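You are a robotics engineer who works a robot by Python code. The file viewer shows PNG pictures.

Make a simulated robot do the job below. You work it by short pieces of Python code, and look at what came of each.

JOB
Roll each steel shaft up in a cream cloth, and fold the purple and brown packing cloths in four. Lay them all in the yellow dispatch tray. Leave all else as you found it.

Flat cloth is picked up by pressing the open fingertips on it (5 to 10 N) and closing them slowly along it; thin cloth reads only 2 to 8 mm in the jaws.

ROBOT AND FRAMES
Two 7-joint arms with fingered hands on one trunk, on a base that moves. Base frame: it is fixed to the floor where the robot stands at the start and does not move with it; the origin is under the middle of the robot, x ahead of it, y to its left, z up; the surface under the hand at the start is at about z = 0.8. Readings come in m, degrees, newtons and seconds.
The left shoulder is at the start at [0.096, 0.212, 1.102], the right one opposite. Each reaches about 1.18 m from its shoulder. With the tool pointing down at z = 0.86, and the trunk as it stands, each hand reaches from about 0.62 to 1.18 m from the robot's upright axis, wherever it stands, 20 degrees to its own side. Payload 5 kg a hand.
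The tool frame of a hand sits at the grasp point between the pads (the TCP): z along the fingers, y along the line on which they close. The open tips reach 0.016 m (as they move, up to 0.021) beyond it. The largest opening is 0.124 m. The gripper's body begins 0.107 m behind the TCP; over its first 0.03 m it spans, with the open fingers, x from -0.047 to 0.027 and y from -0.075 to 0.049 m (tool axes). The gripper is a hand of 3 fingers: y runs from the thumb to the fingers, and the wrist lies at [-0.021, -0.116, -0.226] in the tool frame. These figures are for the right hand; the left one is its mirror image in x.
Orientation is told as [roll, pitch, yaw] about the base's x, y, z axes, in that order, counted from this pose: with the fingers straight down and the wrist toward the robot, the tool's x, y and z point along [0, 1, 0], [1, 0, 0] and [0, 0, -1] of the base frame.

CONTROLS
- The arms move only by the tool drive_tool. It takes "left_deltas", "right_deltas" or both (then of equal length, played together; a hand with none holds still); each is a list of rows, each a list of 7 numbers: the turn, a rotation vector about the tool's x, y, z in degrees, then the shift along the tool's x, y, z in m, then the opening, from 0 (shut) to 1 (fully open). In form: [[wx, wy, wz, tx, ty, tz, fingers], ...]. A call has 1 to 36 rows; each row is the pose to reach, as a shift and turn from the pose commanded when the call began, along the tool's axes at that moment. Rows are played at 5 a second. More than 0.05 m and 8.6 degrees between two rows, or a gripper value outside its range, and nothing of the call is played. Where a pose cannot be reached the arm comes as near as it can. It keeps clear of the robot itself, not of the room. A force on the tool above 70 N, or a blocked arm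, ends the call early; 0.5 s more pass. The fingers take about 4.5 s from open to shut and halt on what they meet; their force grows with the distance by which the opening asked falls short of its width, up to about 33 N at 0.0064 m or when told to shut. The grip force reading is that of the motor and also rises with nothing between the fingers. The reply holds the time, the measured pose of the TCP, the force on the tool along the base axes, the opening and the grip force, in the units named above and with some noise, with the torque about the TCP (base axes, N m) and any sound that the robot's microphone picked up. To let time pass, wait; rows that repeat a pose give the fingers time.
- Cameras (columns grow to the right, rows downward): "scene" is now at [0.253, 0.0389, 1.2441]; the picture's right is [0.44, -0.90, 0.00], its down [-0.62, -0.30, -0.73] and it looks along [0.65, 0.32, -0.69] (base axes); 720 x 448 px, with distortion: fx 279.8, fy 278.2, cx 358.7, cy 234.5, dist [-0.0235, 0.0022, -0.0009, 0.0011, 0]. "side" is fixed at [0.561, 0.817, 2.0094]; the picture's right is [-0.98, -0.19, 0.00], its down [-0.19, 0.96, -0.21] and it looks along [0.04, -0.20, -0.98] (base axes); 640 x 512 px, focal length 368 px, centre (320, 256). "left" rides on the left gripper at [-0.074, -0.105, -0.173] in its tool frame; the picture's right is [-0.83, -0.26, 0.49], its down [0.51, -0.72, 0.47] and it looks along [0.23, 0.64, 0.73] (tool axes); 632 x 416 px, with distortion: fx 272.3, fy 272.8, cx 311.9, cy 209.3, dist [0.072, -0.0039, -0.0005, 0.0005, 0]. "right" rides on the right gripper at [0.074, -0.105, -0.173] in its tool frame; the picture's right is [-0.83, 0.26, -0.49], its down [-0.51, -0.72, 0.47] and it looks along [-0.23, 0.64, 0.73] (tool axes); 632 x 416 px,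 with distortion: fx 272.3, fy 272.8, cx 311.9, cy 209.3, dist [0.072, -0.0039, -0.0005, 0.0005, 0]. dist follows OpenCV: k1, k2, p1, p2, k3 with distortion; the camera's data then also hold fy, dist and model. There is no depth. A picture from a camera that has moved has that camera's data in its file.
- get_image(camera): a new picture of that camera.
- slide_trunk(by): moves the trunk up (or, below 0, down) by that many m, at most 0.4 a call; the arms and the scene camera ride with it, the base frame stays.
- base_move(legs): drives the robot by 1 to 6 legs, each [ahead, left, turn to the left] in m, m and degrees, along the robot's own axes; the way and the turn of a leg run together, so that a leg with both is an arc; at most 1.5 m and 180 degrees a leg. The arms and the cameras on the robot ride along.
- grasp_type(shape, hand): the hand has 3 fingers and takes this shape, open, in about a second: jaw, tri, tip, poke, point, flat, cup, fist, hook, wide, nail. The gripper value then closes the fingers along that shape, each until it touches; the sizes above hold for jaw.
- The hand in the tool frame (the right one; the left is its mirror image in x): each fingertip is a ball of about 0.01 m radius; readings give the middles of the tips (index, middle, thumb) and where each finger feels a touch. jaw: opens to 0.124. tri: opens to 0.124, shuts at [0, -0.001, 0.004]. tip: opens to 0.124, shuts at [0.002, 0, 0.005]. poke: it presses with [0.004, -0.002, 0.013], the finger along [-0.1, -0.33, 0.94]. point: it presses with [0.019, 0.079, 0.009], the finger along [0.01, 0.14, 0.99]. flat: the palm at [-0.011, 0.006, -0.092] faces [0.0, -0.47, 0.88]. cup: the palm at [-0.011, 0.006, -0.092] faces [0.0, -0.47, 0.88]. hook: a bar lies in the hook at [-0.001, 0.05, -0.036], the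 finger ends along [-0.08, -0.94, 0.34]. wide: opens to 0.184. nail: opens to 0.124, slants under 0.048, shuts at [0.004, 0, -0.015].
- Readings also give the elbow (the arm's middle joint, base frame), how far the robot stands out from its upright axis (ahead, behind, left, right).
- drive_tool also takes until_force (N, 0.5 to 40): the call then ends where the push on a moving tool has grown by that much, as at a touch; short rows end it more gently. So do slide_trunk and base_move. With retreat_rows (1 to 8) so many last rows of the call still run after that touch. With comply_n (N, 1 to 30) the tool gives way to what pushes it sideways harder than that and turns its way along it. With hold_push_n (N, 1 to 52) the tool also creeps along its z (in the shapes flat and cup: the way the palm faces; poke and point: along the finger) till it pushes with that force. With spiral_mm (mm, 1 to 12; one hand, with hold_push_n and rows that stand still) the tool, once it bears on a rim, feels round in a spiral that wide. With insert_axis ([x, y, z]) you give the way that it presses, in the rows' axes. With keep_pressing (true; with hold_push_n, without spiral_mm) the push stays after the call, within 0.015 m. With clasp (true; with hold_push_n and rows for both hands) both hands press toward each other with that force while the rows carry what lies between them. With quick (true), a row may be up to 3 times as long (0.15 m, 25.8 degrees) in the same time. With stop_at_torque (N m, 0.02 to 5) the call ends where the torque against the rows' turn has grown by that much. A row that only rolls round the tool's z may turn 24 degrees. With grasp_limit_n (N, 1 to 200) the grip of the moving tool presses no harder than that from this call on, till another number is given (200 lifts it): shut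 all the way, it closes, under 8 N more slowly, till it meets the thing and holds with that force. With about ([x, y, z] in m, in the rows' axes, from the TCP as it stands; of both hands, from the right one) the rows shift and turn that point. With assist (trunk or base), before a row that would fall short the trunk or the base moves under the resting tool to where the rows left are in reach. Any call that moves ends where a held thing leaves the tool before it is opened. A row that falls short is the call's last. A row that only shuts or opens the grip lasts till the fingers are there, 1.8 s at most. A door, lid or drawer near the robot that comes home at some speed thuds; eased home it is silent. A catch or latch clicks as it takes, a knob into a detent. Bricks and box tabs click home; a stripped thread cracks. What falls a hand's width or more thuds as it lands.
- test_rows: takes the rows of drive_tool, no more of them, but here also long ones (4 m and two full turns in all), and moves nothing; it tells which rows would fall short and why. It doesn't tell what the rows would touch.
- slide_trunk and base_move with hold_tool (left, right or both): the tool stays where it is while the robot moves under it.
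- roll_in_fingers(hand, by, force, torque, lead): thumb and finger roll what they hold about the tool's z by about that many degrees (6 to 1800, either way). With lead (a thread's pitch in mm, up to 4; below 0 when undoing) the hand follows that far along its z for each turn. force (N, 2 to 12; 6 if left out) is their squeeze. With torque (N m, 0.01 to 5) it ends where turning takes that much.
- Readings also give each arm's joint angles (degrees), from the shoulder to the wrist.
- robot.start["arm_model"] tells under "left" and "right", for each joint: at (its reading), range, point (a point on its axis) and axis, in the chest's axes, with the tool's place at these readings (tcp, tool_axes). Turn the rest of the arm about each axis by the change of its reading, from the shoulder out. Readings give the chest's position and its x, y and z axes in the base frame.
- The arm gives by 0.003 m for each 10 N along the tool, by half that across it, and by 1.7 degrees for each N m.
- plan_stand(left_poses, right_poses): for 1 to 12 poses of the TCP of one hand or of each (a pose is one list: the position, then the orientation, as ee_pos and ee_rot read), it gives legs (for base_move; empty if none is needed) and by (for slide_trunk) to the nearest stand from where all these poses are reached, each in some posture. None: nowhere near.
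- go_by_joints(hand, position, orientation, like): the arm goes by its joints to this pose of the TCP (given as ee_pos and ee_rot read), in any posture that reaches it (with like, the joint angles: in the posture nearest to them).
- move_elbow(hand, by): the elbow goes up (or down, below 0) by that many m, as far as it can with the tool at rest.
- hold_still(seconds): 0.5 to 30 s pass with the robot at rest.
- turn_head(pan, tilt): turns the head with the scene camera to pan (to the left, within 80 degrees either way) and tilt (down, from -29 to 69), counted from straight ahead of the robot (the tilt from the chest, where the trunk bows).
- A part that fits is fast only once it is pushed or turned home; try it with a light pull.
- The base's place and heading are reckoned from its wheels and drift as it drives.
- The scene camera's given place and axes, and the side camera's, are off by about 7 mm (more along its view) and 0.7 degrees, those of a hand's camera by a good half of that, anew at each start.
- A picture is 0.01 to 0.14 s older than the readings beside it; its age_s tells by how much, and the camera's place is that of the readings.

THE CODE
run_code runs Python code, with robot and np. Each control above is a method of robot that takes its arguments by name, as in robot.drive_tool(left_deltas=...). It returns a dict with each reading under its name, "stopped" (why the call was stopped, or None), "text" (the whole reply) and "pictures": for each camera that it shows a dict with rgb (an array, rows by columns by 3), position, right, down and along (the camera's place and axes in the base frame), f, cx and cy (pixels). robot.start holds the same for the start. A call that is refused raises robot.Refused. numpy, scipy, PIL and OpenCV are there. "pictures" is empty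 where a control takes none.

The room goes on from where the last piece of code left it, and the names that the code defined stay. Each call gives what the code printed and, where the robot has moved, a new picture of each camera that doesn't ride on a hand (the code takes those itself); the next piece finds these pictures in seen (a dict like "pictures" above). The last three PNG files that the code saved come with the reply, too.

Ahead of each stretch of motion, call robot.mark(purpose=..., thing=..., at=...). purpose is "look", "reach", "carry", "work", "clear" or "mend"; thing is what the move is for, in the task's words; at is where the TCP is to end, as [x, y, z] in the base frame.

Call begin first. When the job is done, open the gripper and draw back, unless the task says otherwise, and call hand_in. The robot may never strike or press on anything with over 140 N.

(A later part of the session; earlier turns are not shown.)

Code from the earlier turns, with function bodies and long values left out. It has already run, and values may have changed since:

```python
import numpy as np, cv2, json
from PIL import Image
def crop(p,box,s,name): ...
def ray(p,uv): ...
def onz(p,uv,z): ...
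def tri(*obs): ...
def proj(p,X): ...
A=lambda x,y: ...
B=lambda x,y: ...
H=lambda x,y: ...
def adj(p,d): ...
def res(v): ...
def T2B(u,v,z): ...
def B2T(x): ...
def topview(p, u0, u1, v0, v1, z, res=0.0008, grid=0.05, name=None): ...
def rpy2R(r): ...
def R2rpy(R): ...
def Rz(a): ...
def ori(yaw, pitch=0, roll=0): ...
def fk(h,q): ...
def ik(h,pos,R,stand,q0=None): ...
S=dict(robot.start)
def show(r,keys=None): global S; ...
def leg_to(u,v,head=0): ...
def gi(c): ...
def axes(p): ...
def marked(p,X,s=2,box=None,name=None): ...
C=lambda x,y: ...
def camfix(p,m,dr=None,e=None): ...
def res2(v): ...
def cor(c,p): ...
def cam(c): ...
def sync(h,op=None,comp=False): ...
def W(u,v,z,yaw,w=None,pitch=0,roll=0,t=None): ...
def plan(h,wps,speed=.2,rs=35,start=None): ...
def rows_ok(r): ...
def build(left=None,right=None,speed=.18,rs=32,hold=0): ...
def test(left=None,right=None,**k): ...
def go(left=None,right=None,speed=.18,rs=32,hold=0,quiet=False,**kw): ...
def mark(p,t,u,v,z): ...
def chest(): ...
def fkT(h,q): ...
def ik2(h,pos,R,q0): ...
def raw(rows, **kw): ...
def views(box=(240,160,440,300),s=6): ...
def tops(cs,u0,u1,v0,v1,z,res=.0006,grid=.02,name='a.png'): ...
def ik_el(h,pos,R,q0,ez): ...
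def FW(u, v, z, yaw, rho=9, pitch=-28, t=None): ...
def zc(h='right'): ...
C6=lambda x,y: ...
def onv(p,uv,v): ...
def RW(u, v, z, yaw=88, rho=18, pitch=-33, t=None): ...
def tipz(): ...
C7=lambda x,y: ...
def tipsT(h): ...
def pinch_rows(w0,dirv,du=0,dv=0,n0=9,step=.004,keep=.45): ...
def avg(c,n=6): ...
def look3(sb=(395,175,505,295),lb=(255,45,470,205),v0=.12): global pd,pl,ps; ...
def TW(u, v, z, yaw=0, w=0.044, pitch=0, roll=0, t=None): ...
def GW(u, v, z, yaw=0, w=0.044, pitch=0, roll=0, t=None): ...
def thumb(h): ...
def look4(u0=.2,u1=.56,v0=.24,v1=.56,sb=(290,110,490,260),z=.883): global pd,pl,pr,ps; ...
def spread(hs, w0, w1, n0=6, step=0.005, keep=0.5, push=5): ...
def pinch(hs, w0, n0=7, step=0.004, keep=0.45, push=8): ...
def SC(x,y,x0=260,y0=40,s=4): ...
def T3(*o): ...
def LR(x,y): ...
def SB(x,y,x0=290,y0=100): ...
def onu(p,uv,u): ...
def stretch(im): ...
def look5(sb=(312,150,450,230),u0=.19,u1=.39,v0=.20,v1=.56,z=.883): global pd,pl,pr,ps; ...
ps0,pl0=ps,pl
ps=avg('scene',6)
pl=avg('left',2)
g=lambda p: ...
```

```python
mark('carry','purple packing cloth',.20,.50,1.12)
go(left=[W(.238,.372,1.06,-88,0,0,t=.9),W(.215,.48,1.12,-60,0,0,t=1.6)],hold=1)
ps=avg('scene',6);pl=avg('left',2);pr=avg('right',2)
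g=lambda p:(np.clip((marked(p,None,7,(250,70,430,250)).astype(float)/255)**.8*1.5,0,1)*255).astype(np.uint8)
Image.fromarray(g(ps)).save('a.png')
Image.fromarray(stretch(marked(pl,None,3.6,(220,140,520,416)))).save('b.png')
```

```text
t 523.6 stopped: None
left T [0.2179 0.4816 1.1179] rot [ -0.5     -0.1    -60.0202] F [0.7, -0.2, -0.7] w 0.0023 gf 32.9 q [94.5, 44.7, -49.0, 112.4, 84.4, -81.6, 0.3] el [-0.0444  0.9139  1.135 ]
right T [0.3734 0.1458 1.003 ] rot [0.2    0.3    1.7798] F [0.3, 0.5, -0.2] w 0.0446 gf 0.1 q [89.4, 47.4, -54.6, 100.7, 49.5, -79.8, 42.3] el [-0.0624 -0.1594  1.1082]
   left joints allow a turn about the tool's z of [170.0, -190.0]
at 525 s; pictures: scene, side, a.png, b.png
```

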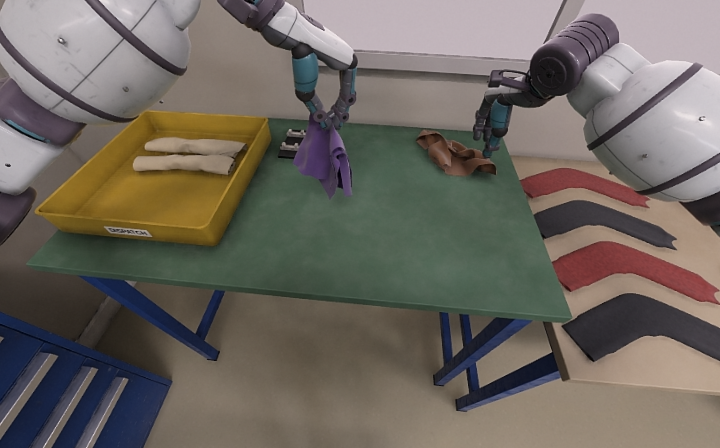

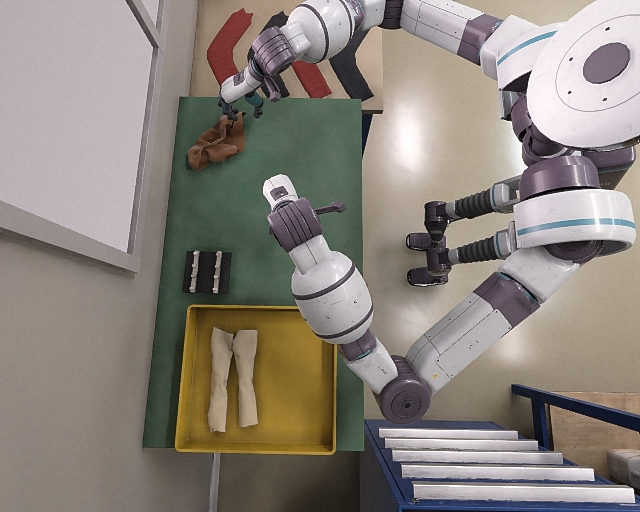

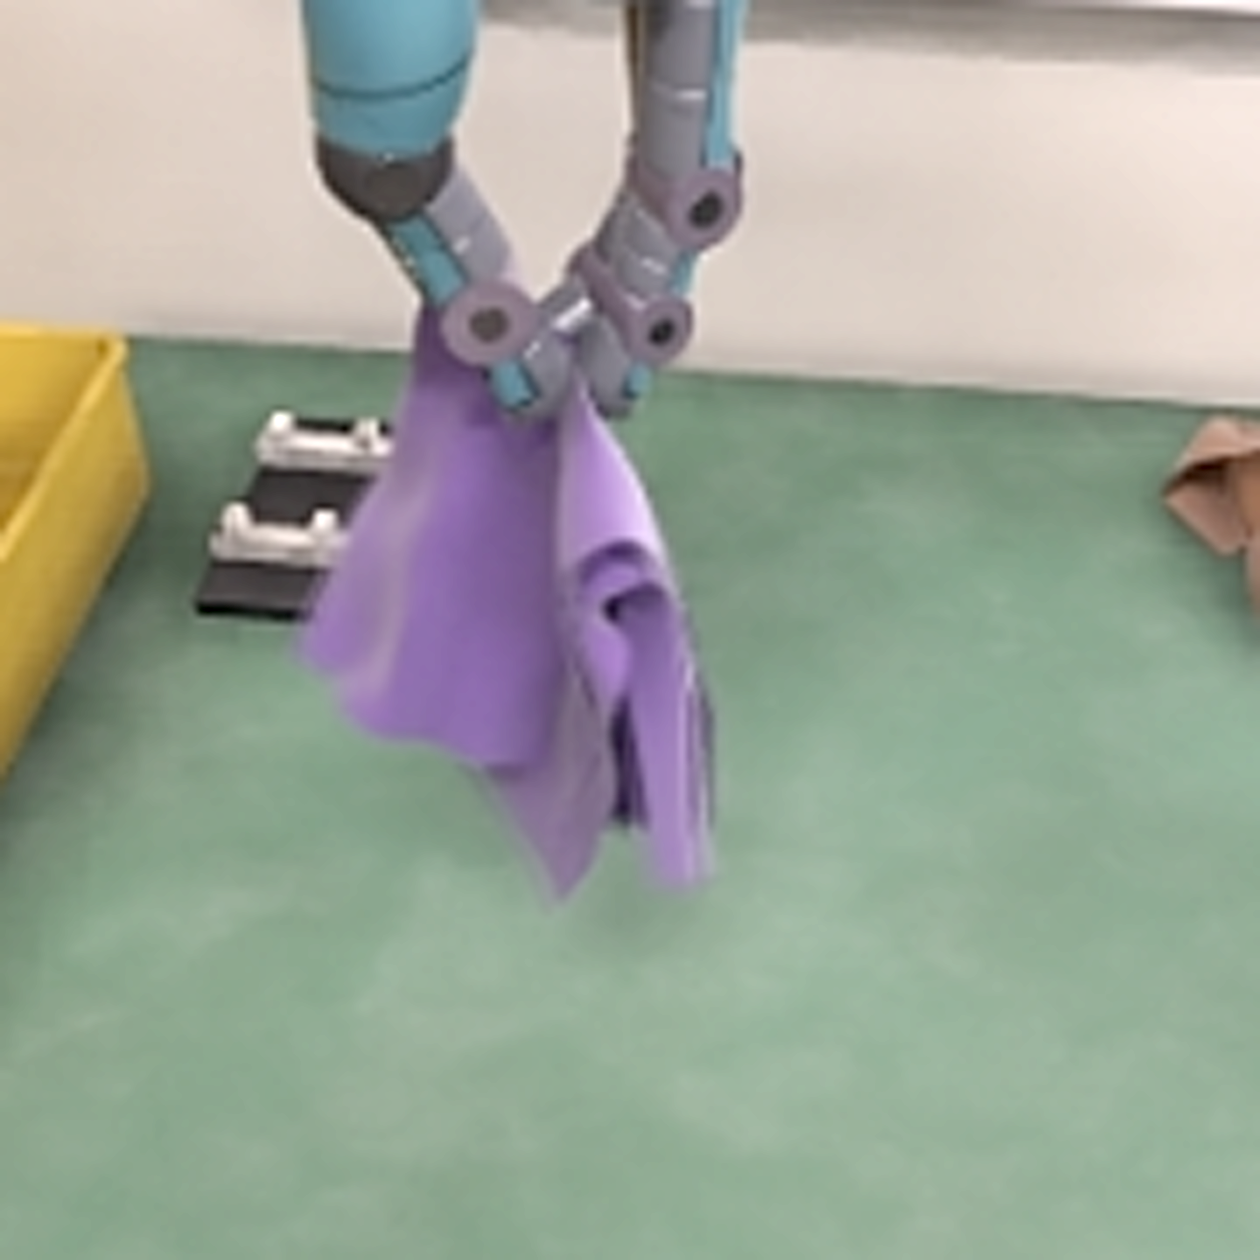

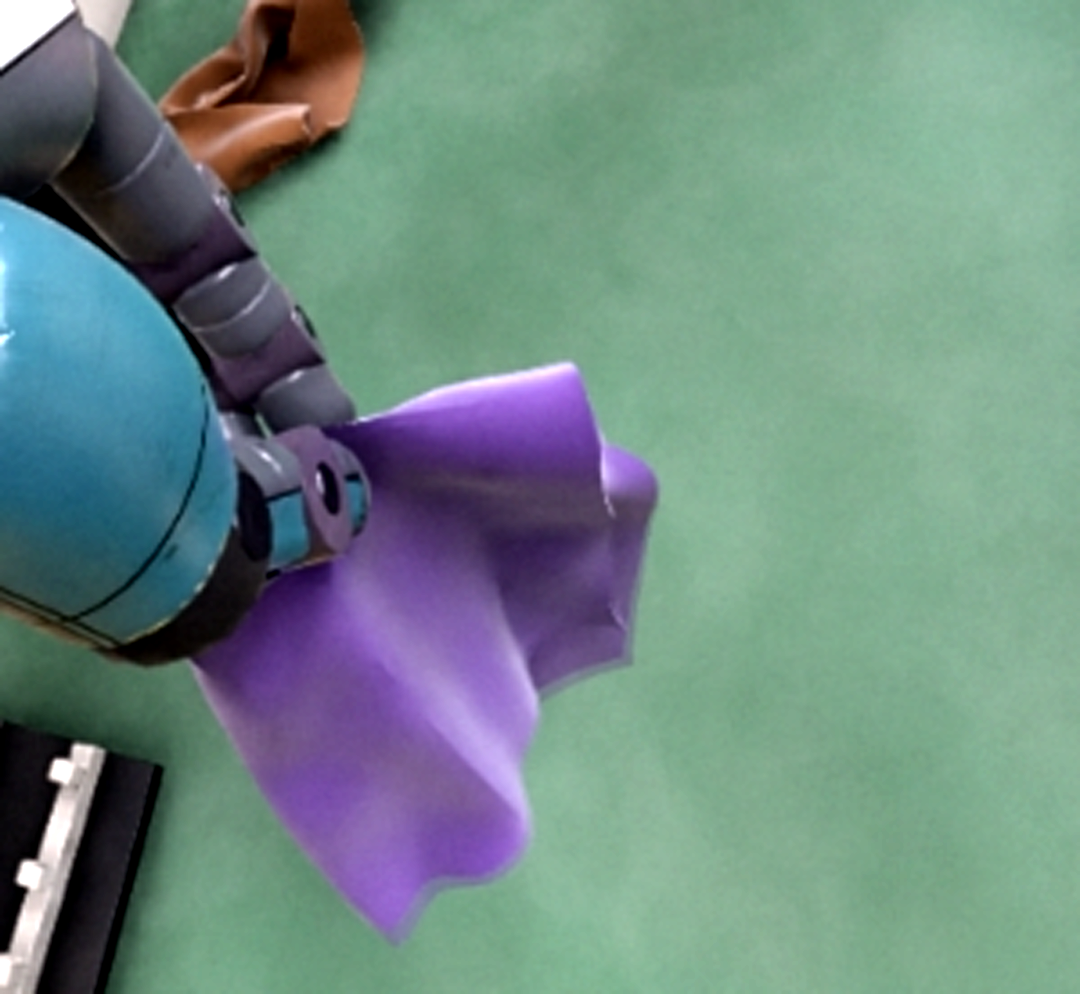

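```python
ps=avg('scene',6);pl=avg('left',2);pd=avg('side',4)
g=lambda p:(np.clip((marked(p,None,7,(250,70,430,250)).astype(float)/255)**.8*1.5,0,1)*255).astype(np.uint8)
Image.fromarray(g(ps)).save('a.png')
Image.fromarray(stretch(marked(pl,None,3.6,(220,140,520,416)))).save('b.png')
Image.fromarray(stretch(topview(pd,.05,.56,.68,1.16,.884,.48/900,.02))).save('c.png')
def tool(h,X): return rpy2R(S[h+'_ee_rot']).T@(T2B(*X)-np.array(S[h+'_ee_pos']))
for a,b in(((300,655),(397,942)),((560,908),(632,662))):
    X=T3((ps,(250+a[0]/7,70+a[1]/7)),(pl,(220+b[0]/3.6,140+b[1]/3.6)));print(tool('left',X))
L1=[W(.21,.78,1.13,-65,0,0),W(.218,1.05,1.12,-88,0,0),W(.218,1.055,1.05,-90,0,0)]
L2=[W(.218,1.03,1.02,-90,0,8),W(.218,.975,.965,-90,0,22),W(.218,.918,.912,-90,0,36)]
test(left=L1+L2)
```

```text
[0.2316 0.569  1.0135] [0.0008 0.0008]
[ 0.0565 -0.0691  0.1038]
[0.1916 0.4879 0.9541] [0.0001 0.0001]
[-0.0182 -0.0189  0.1639]
24 rows: every row is in reach
left fingertips at the last pose, as now bent (base frame): [[0.624, 0.939, 0.896], [0.642, 0.946, 0.903], [0.625, 0.952, 0.91]]
at 525 s; pictures: scene, side, a.png, b.png, c.png
```

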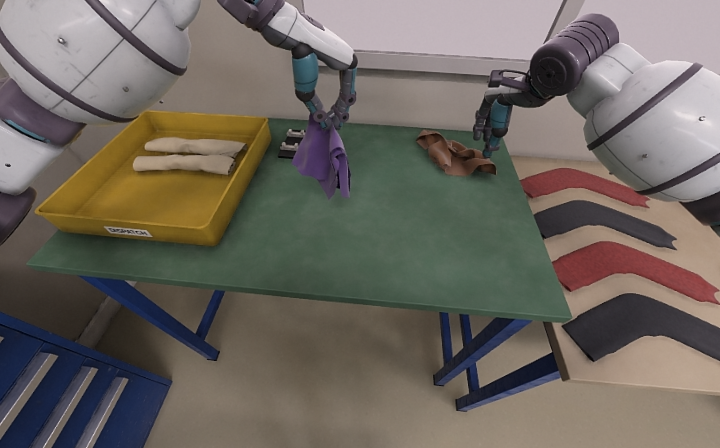

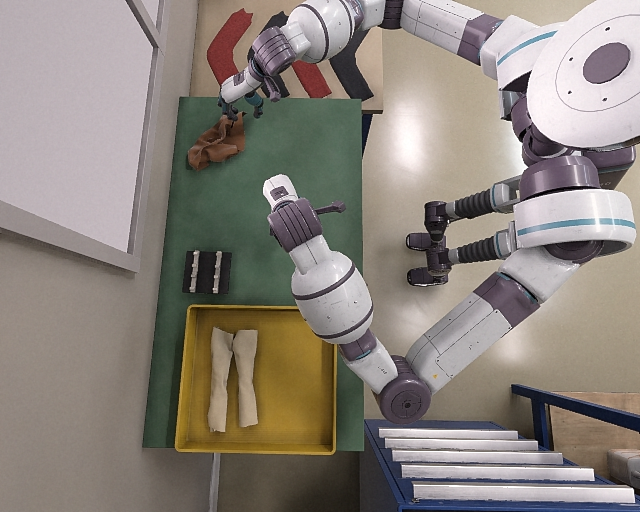

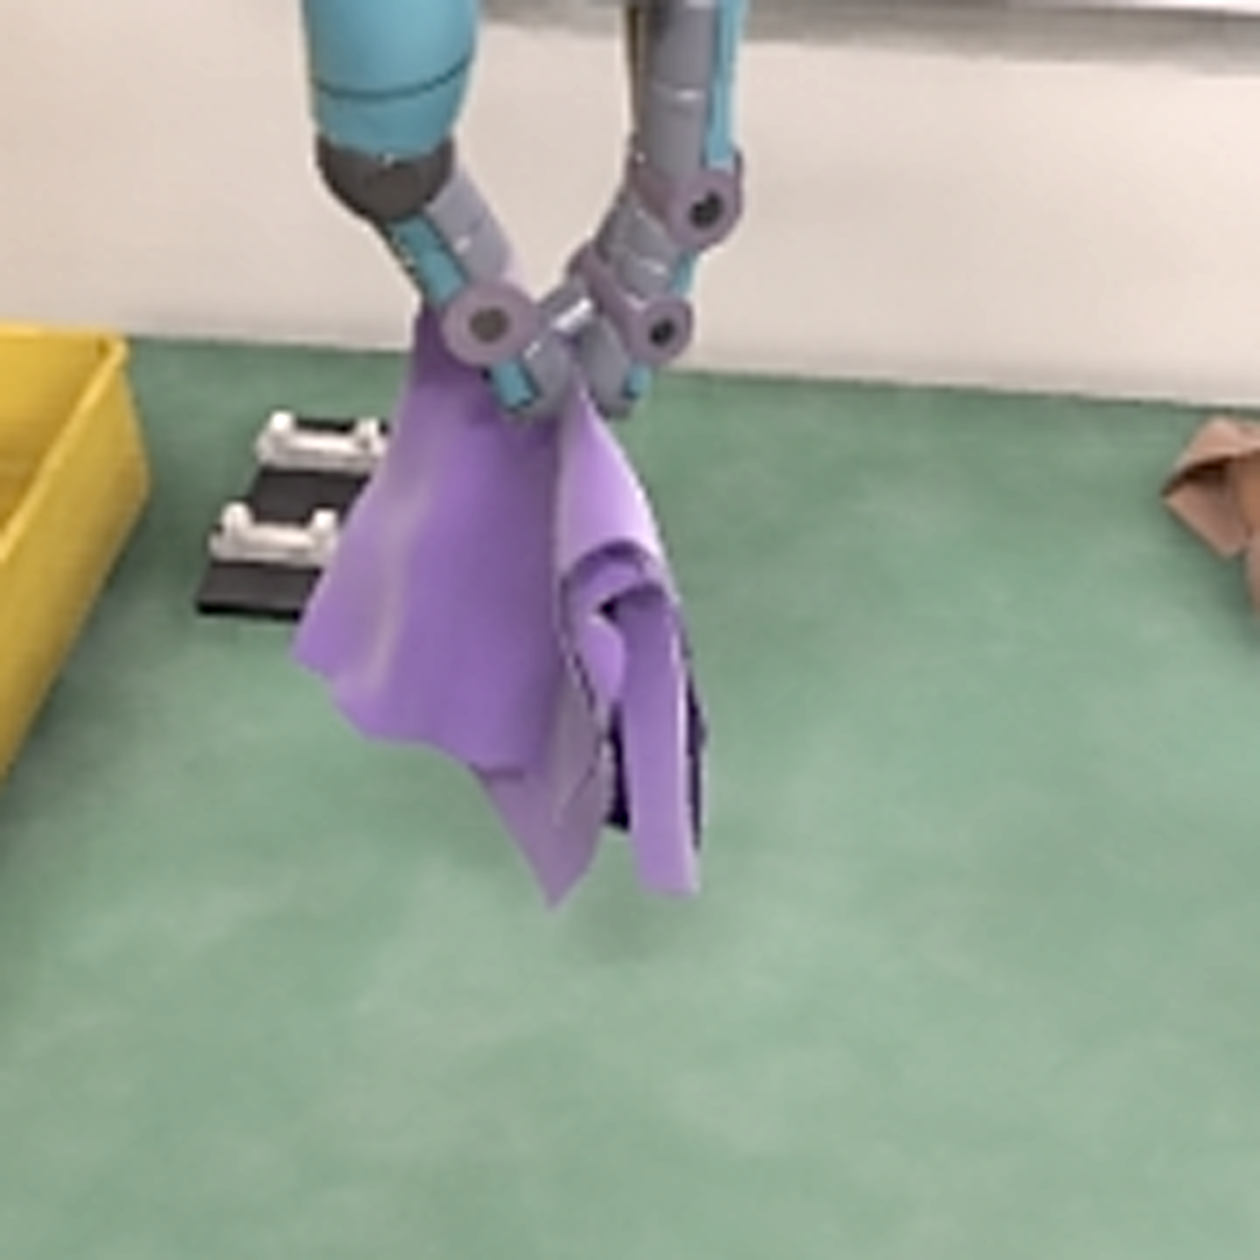

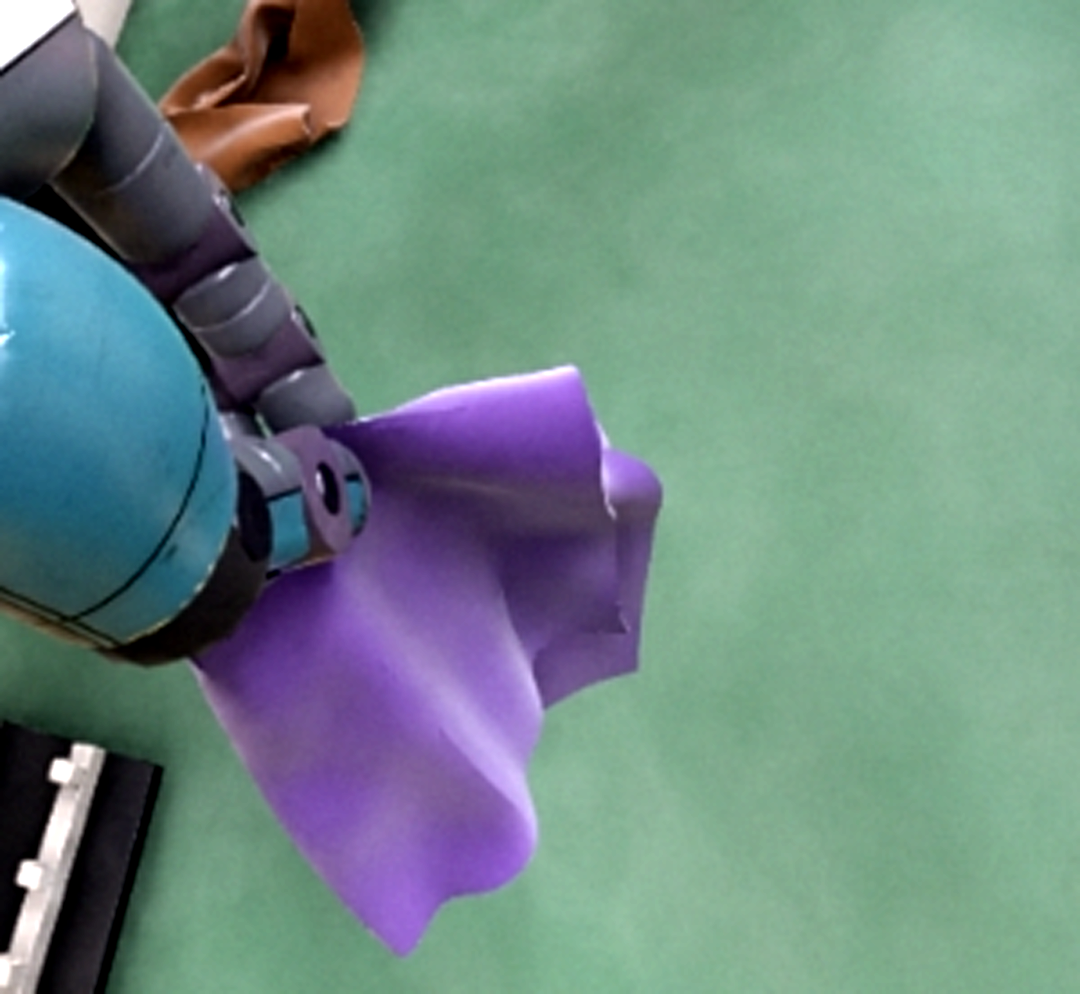

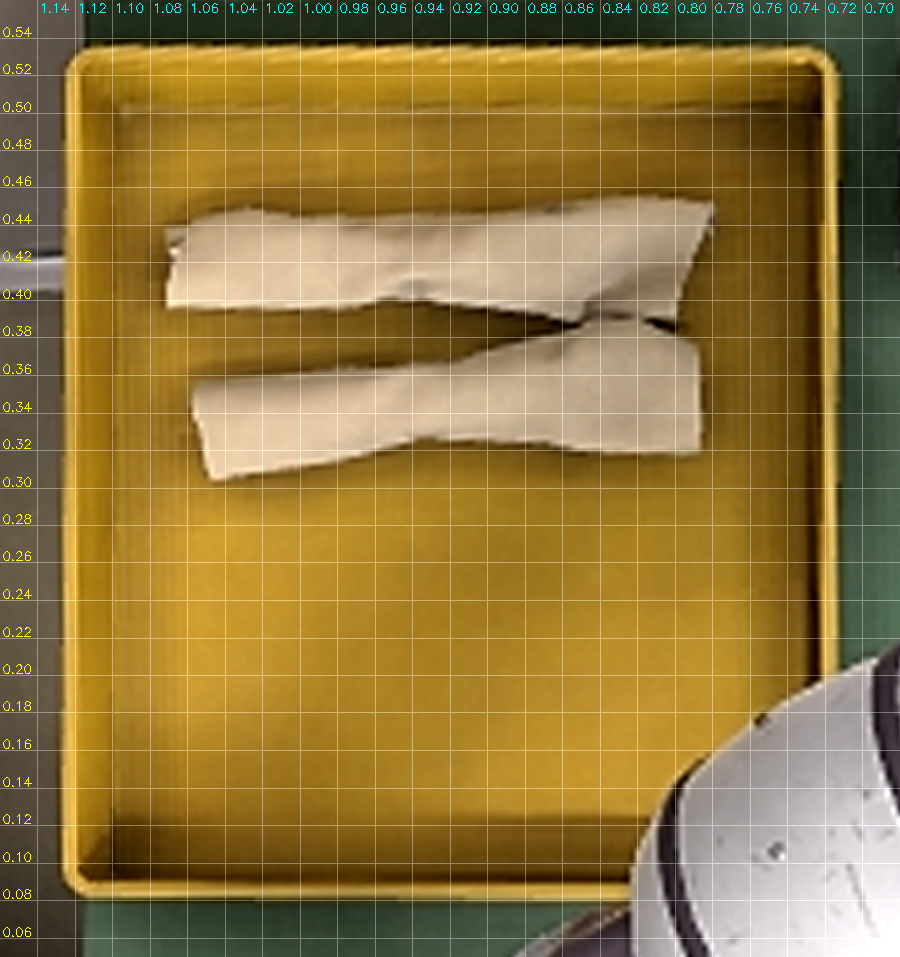

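```python
mark('carry','purple packing cloth',.215,.912,.912)
go(left=[W(.21,.66,1.138,-64,0,0,t=1.2),W(.213,.93,1.135,-80,0,0,t=1.5),W(.215,1.045,1.11,-89,0,0,t=1.1),W(.215,1.057,1.062,-90,0,0,t=.8)],hold=1)
ps=avg('scene',4);pl=avg('left',2);pd=avg('side',3)
Image.fromarray(stretch(marked(ps,None,6,(20,60,230,240)))).save('a.png')
Image.fromarray(stretch(marked(pl,None,2.6,(100,60,632,416)))).save('b.png')
```

```text
t 530.3 stopped: None
left T [0.2177 1.0588 1.0564] rot [ -0.6     -0.4    -90.0202] F [0.5, -0.7, -0.6] w 0.0 gf 33.2 q [95.0, 63.7, -44.6, 53.1, 104.9, -112.6, -94.8] el [-0.1597  1.0138  1.1861]
right T [0.3735 0.146  1.0034] rot [0.2    0.3    1.7798] F [0.1, 0.5, 0.1] w 0.0446 gf 0.0 q [89.3, 47.3, -54.6, 100.6, 49.5, -79.8, 42.3] el [-0.0626 -0.1595  1.109 ]
   left joints allow a turn about the tool's z of [10.0, -190.0]
!! off left [ 0.0024  0.0022 -0.0056] 0.721450606382092
at 531 s; pictures: scene, side, a.png, b.png
```

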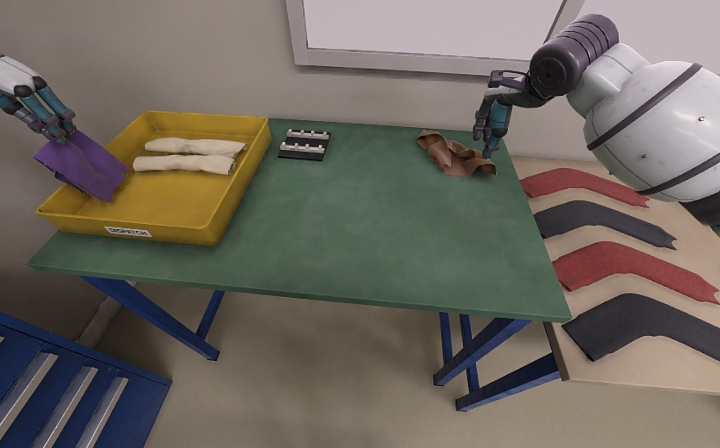

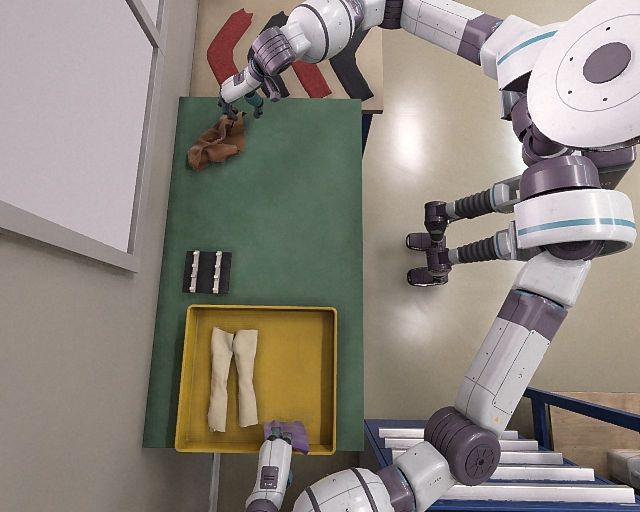

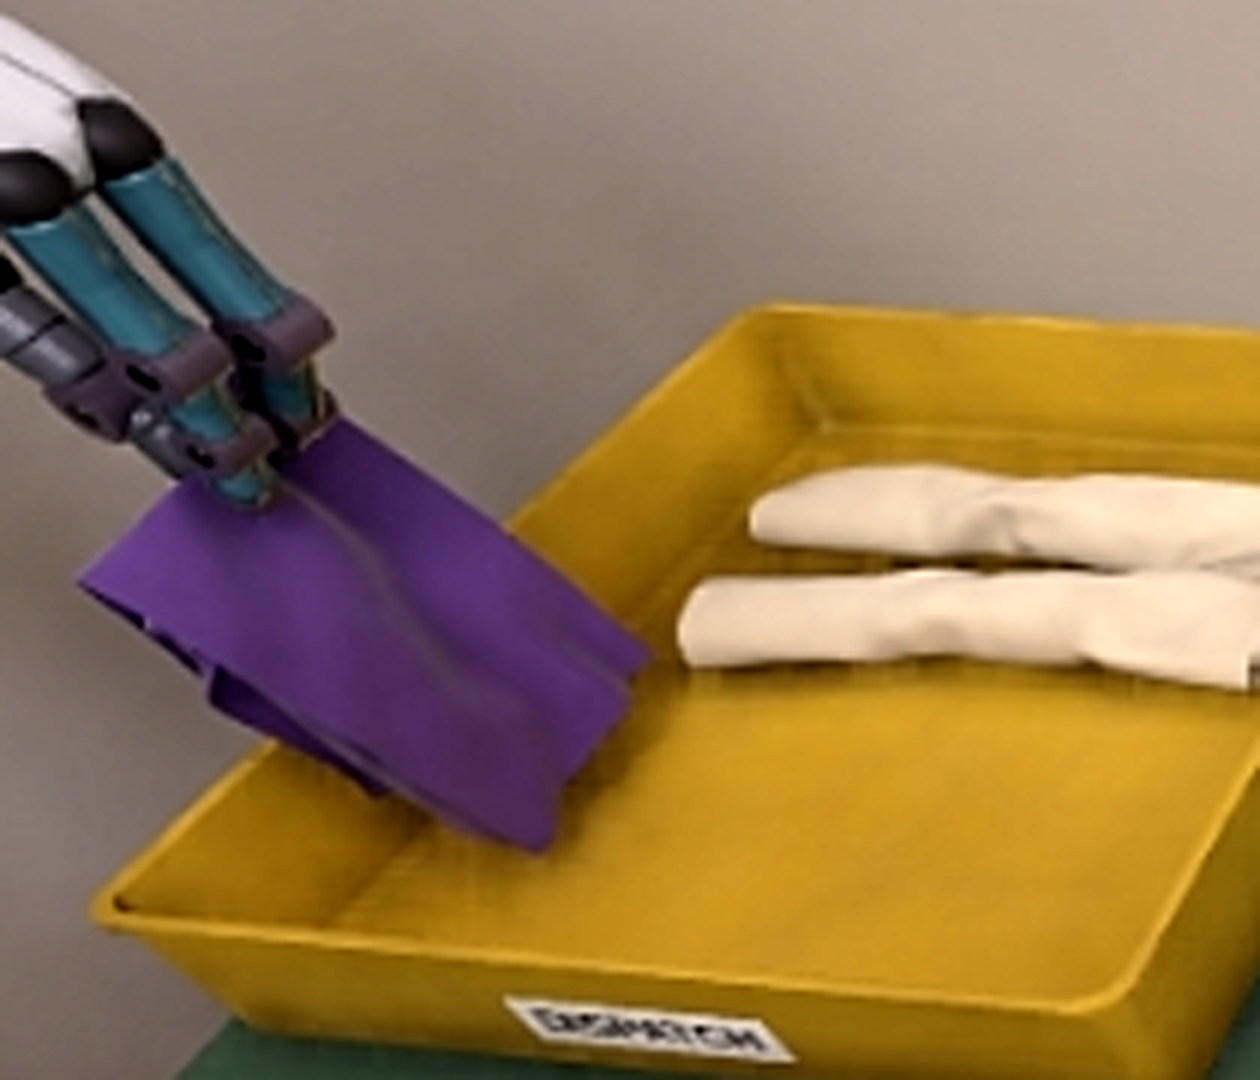

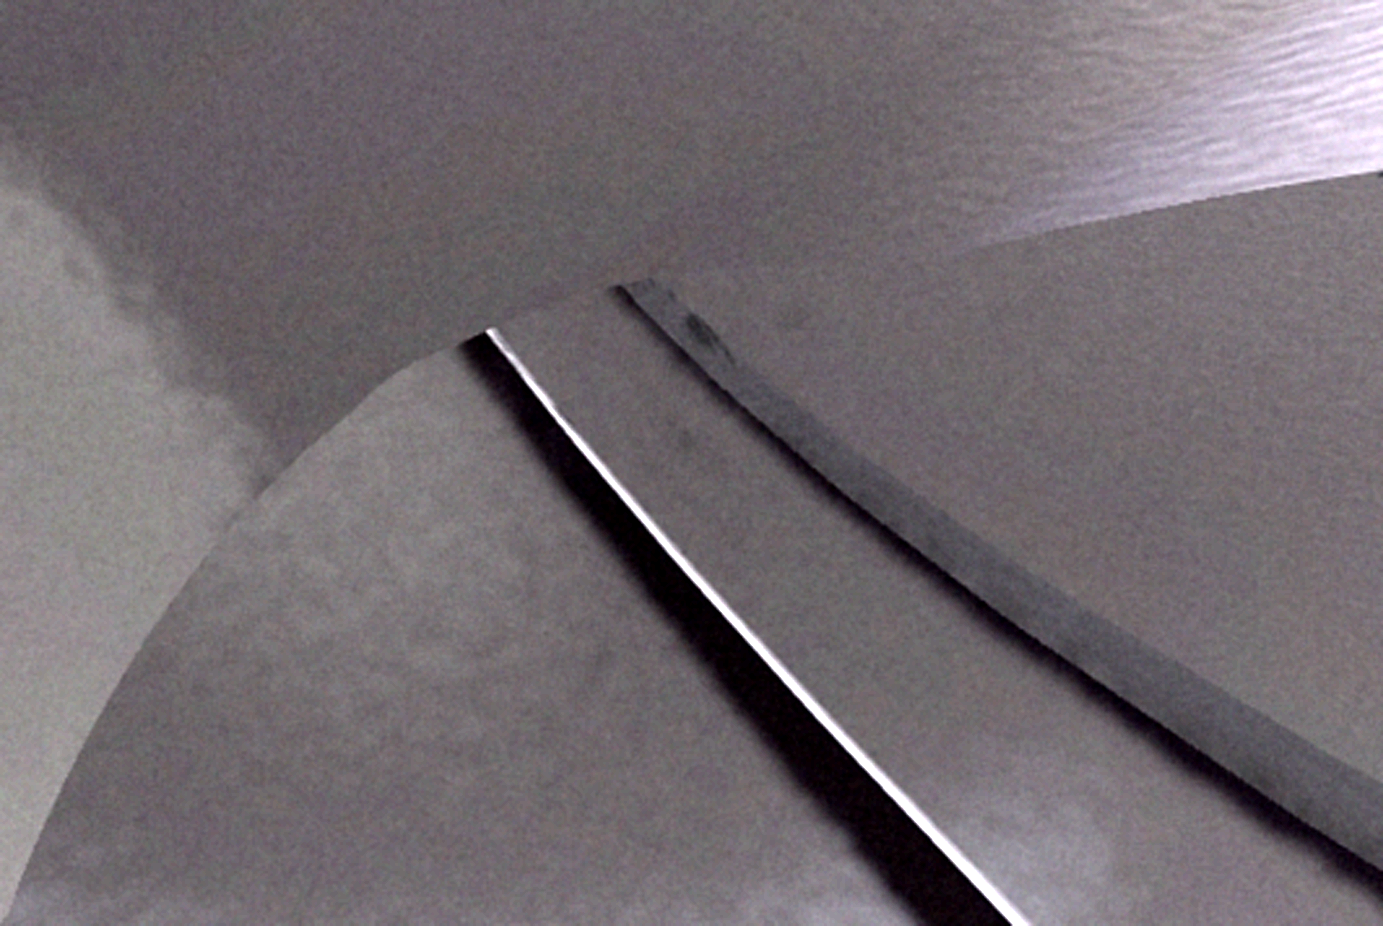

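```python
Image.fromarray(stretch(marked(pd,None,10,(235,390,345,480)))).save('a.png')
for a in((545,855),(650,660)):
    for z in(.89,.91,.93):print(z,B2T(onz(ps,(20+a[0]/6,60+a[1]/6),z)))
```

```text
0.89 [0.1868 1.0441 0.89  ]
0.91 [0.1699 1.0178 0.91  ]
0.93 [0.153  0.9916 0.93  ]
0.89 [0.3098 1.0759 0.89  ]
0.91 [0.2879 1.0484 0.91  ]
0.93 [0.2661 1.0208 0.93  ]
at 531 s; pictures: a.png
```

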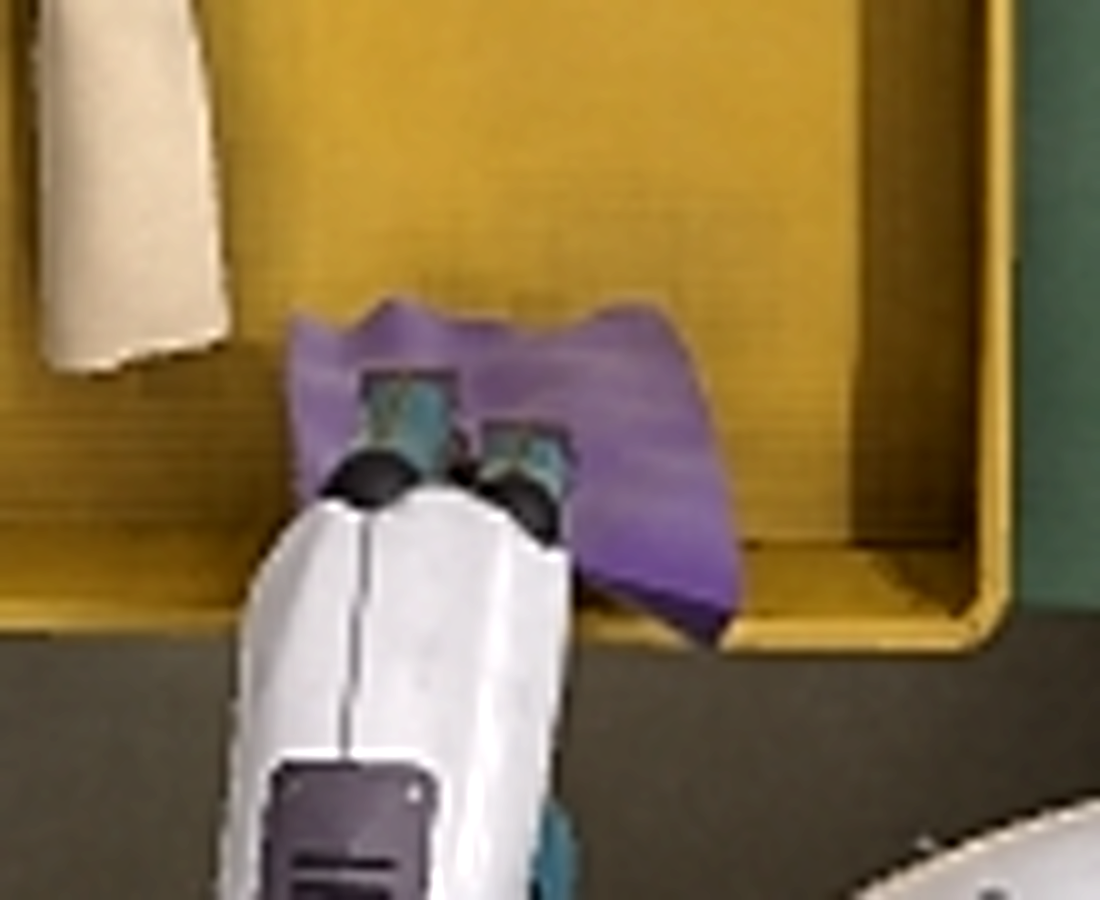

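```python
L2=[W(.214,1.060,1.040,-90,0,15,t=.9),W(.213,1.022,1.024,-90,0,21,t=.8),W(.213,.968,.974,-90,0,29,t=1.0),W(.213,.903,.914,-90,0,36,t=1.3)]
test(left=L2)
go(left=L2,hold=1)
print(tipsT('left'))
ps=avg('scene',4);pl=avg('left',2);pd=avg('side',3)
Image.fromarray(stretch(marked(ps,None,7,(40,110,240,250)))).save('a.png')
Image.fromarray(stretch(marked(pl,None,2.6,(100,60,632,416)))).save('b.png')
Image.fromarray(stretch(topview(pd,.05,.40,.74,1.16,.888,.42/900,.02))).save('c.png')
```

```text
20 rows: every row is in reach
left fingertips at the last pose, as now bent (base frame): [[0.614, 0.92, 0.903], [0.637, 0.93, 0.91], [0.618, 0.933, 0.916]]
t 535.9 stopped: None
left T [0.2116 0.9017 0.9149] rot [ -0.4     35.5    -90.5202] F [1.2, -1.4, 0.5] w 0.0 gf 32.8 q [84.6, 64.9, -57.1, 94.1, 78.8, -93.9, -65.7] el [-0.1817  1.0157  1.1412]
right T [0.3731 0.1463 1.0035] rot [0.1    0.3    1.7798] F [0.1, 0.8, 0.0] w 0.0446 gf 0.1 q [89.5, 47.3, -54.5, 100.7, 49.5, -79.9, 42.3] el [-0.062  -0.1584  1.1079]
   left joints allow a turn about the tool's z of [130.0, -150.0]
[[0.2031 0.8942 0.9026]
 [0.2271 0.9002 0.909 ]
 [0.2101 0.9064 0.9149]]
at 536 s; pictures: scene, side, a.png, b.png, c.png
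```

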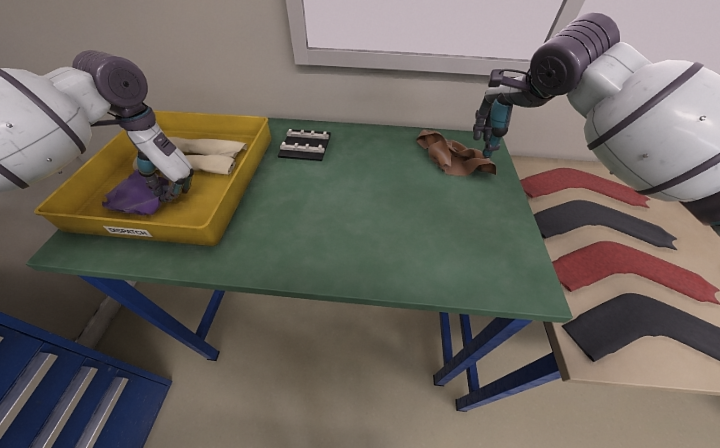

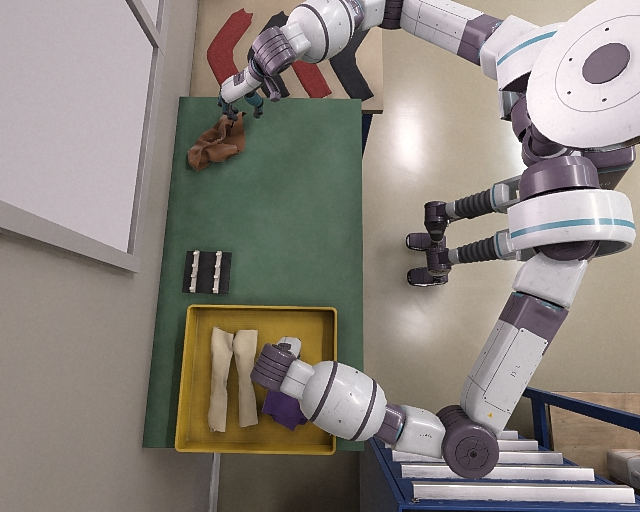

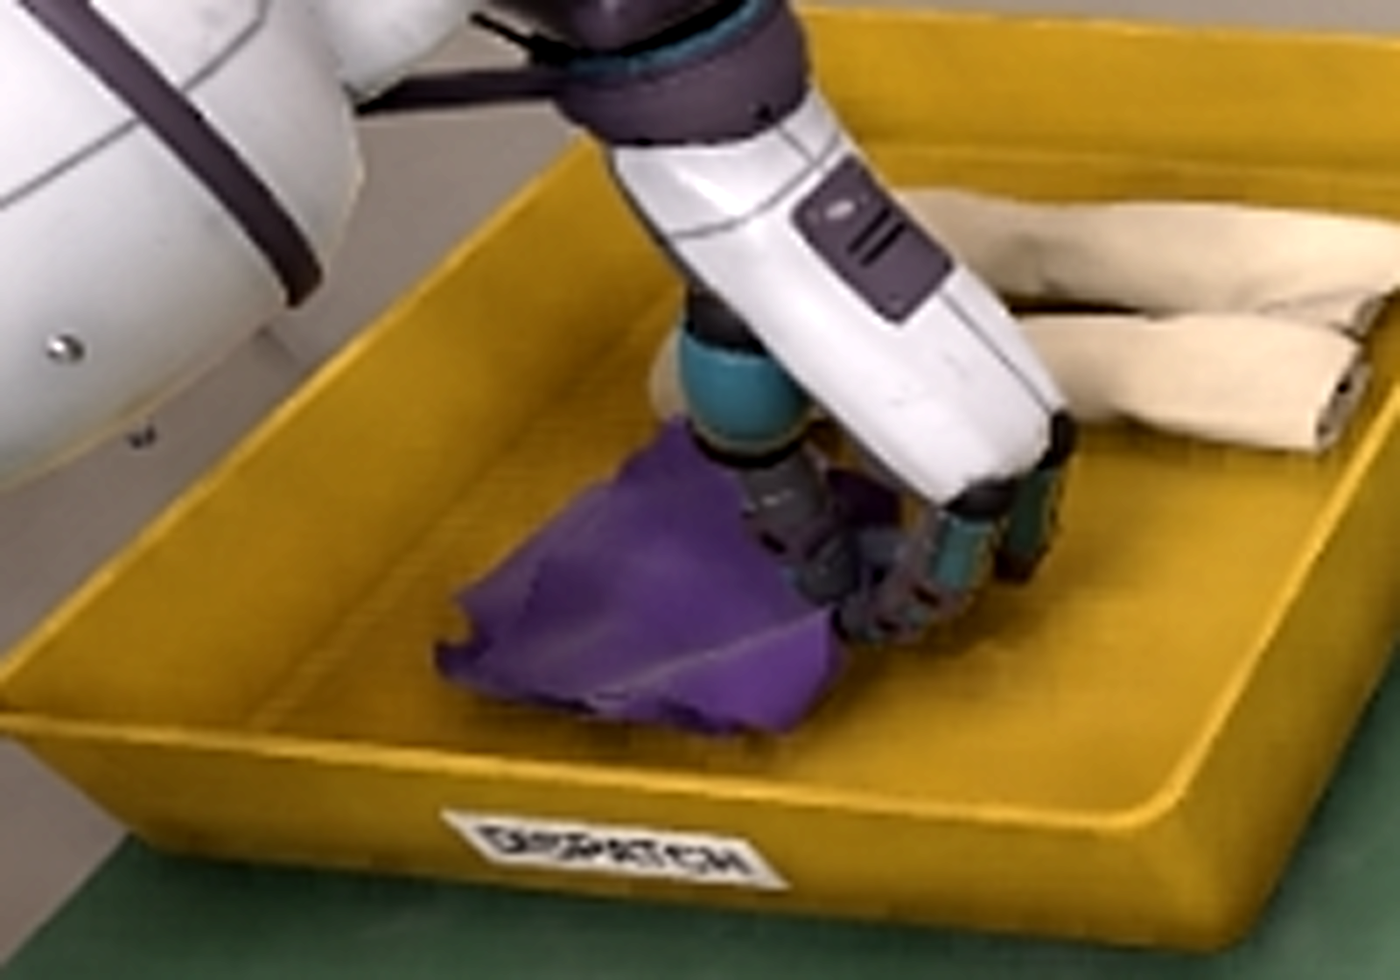

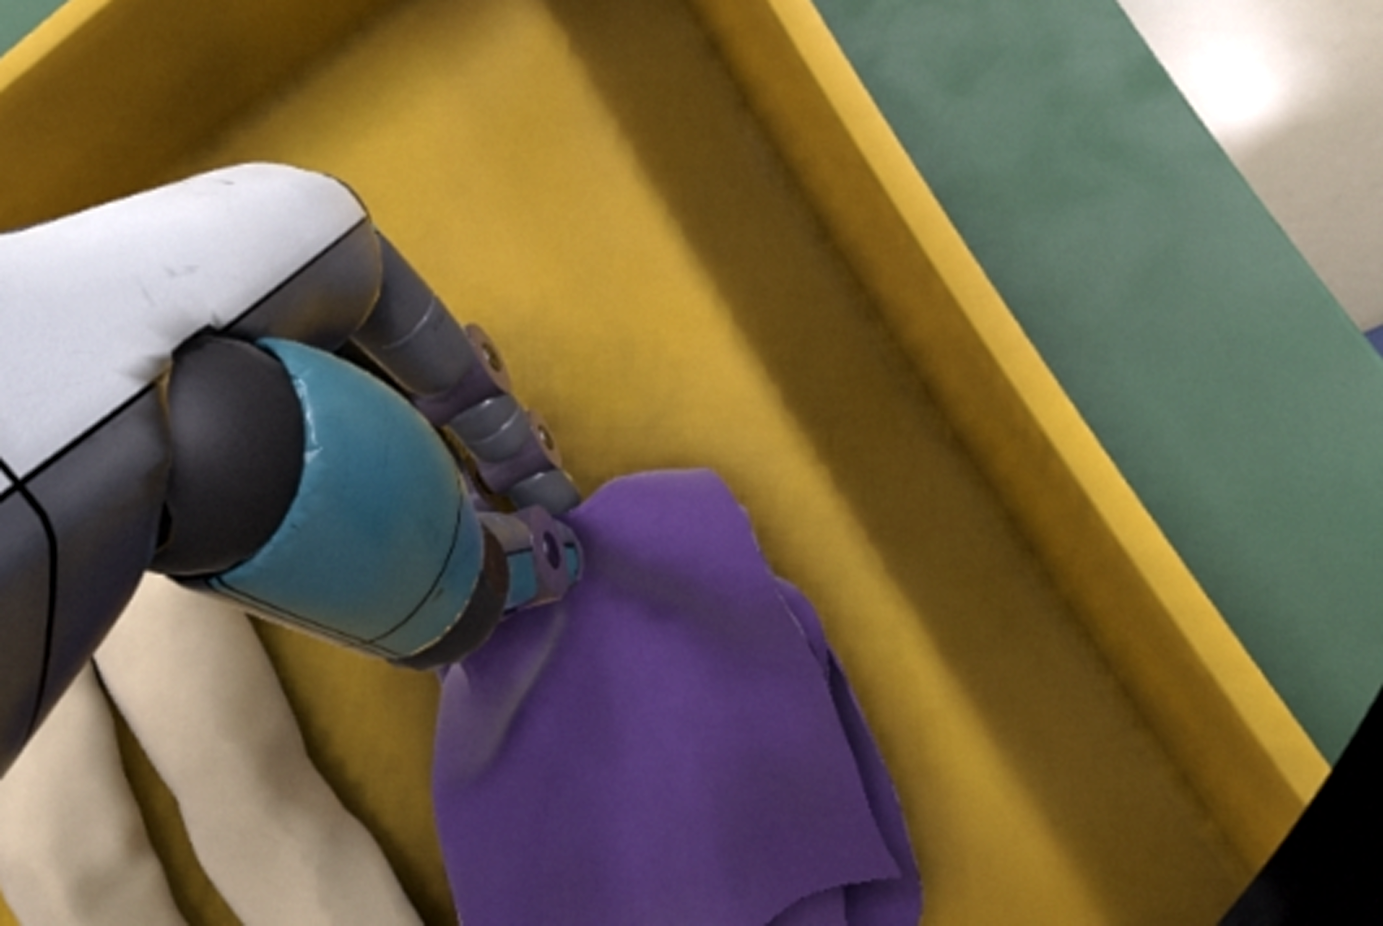

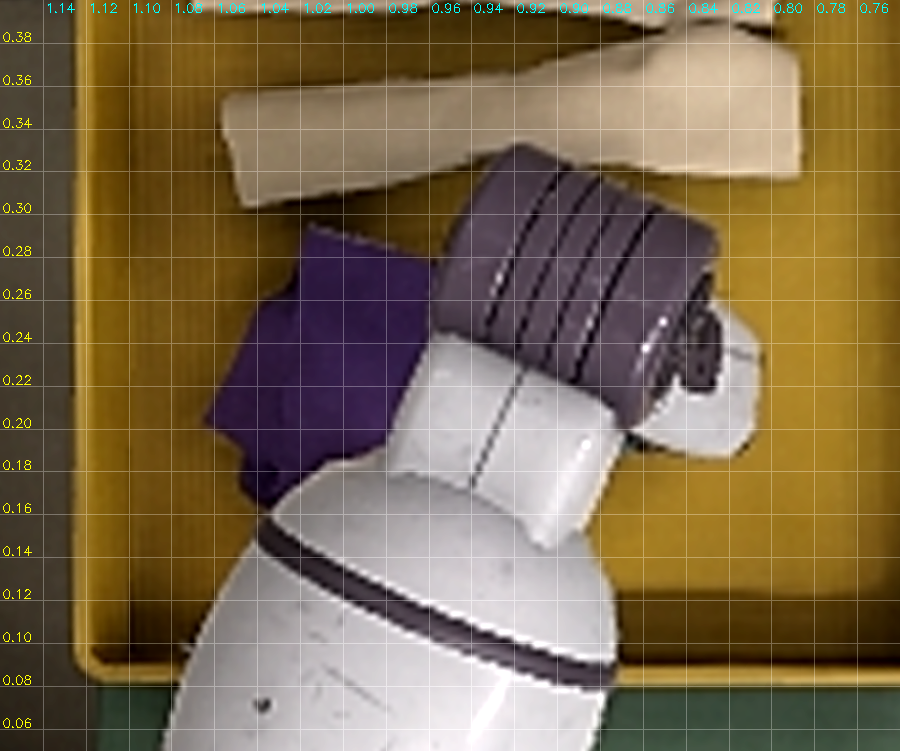

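```python
mark('clear','purple packing cloth',.213,.87,1.0)
go(left=[GW(.213,.896,.903,-90,.026,36,t=1.2),GW(.213,.872,.918,-90,.036,35,t=.7),W(.215,.865,1.0,-85,.04,25,t=.9)],hold=1)
ps=avg('scene',4);pl=avg('left',2);pd=avg('side',3)
Image.fromarray(stretch(marked(ps,None,10,(70,140,200,240)))).save('a.png')
Image.fromarray(stretch(marked(pl,None,2.6,(100,60,632,416)))).save('b.png')
Image.fromarray(np.hstack([stretch(topview(p,.10,.36,.84,1.12,.890,.28/600,.02)) for p in(pl,ps,pd)])).save('c.png')
```

```text
t 539.2 stopped: None
left T [0.2143 0.8641 1.0015] rot [ -0.3     24.6    -85.3202] F [1.1, -1.2, -0.1] w 0.0374 gf 0.1 q [87.9, 64.5, -50.4, 93.8, 89.7, -98.0, -59.8] el [-0.1734  1.0151  1.1562]
right T [0.3732 0.1461 1.0031] rot [0.2    0.3    1.7798] F [0.4, 0.6, -0.1] w 0.0446 gf 0.1 q [89.5, 47.4, -54.5, 100.7, 49.5, -79.9, 42.3] el [-0.0625 -0.1597  1.1081]
   left joints allow a turn about the tool's z of [130.0, -140.0]
at 539 s; pictures: scene, side, a.png, b.png, c.png
```

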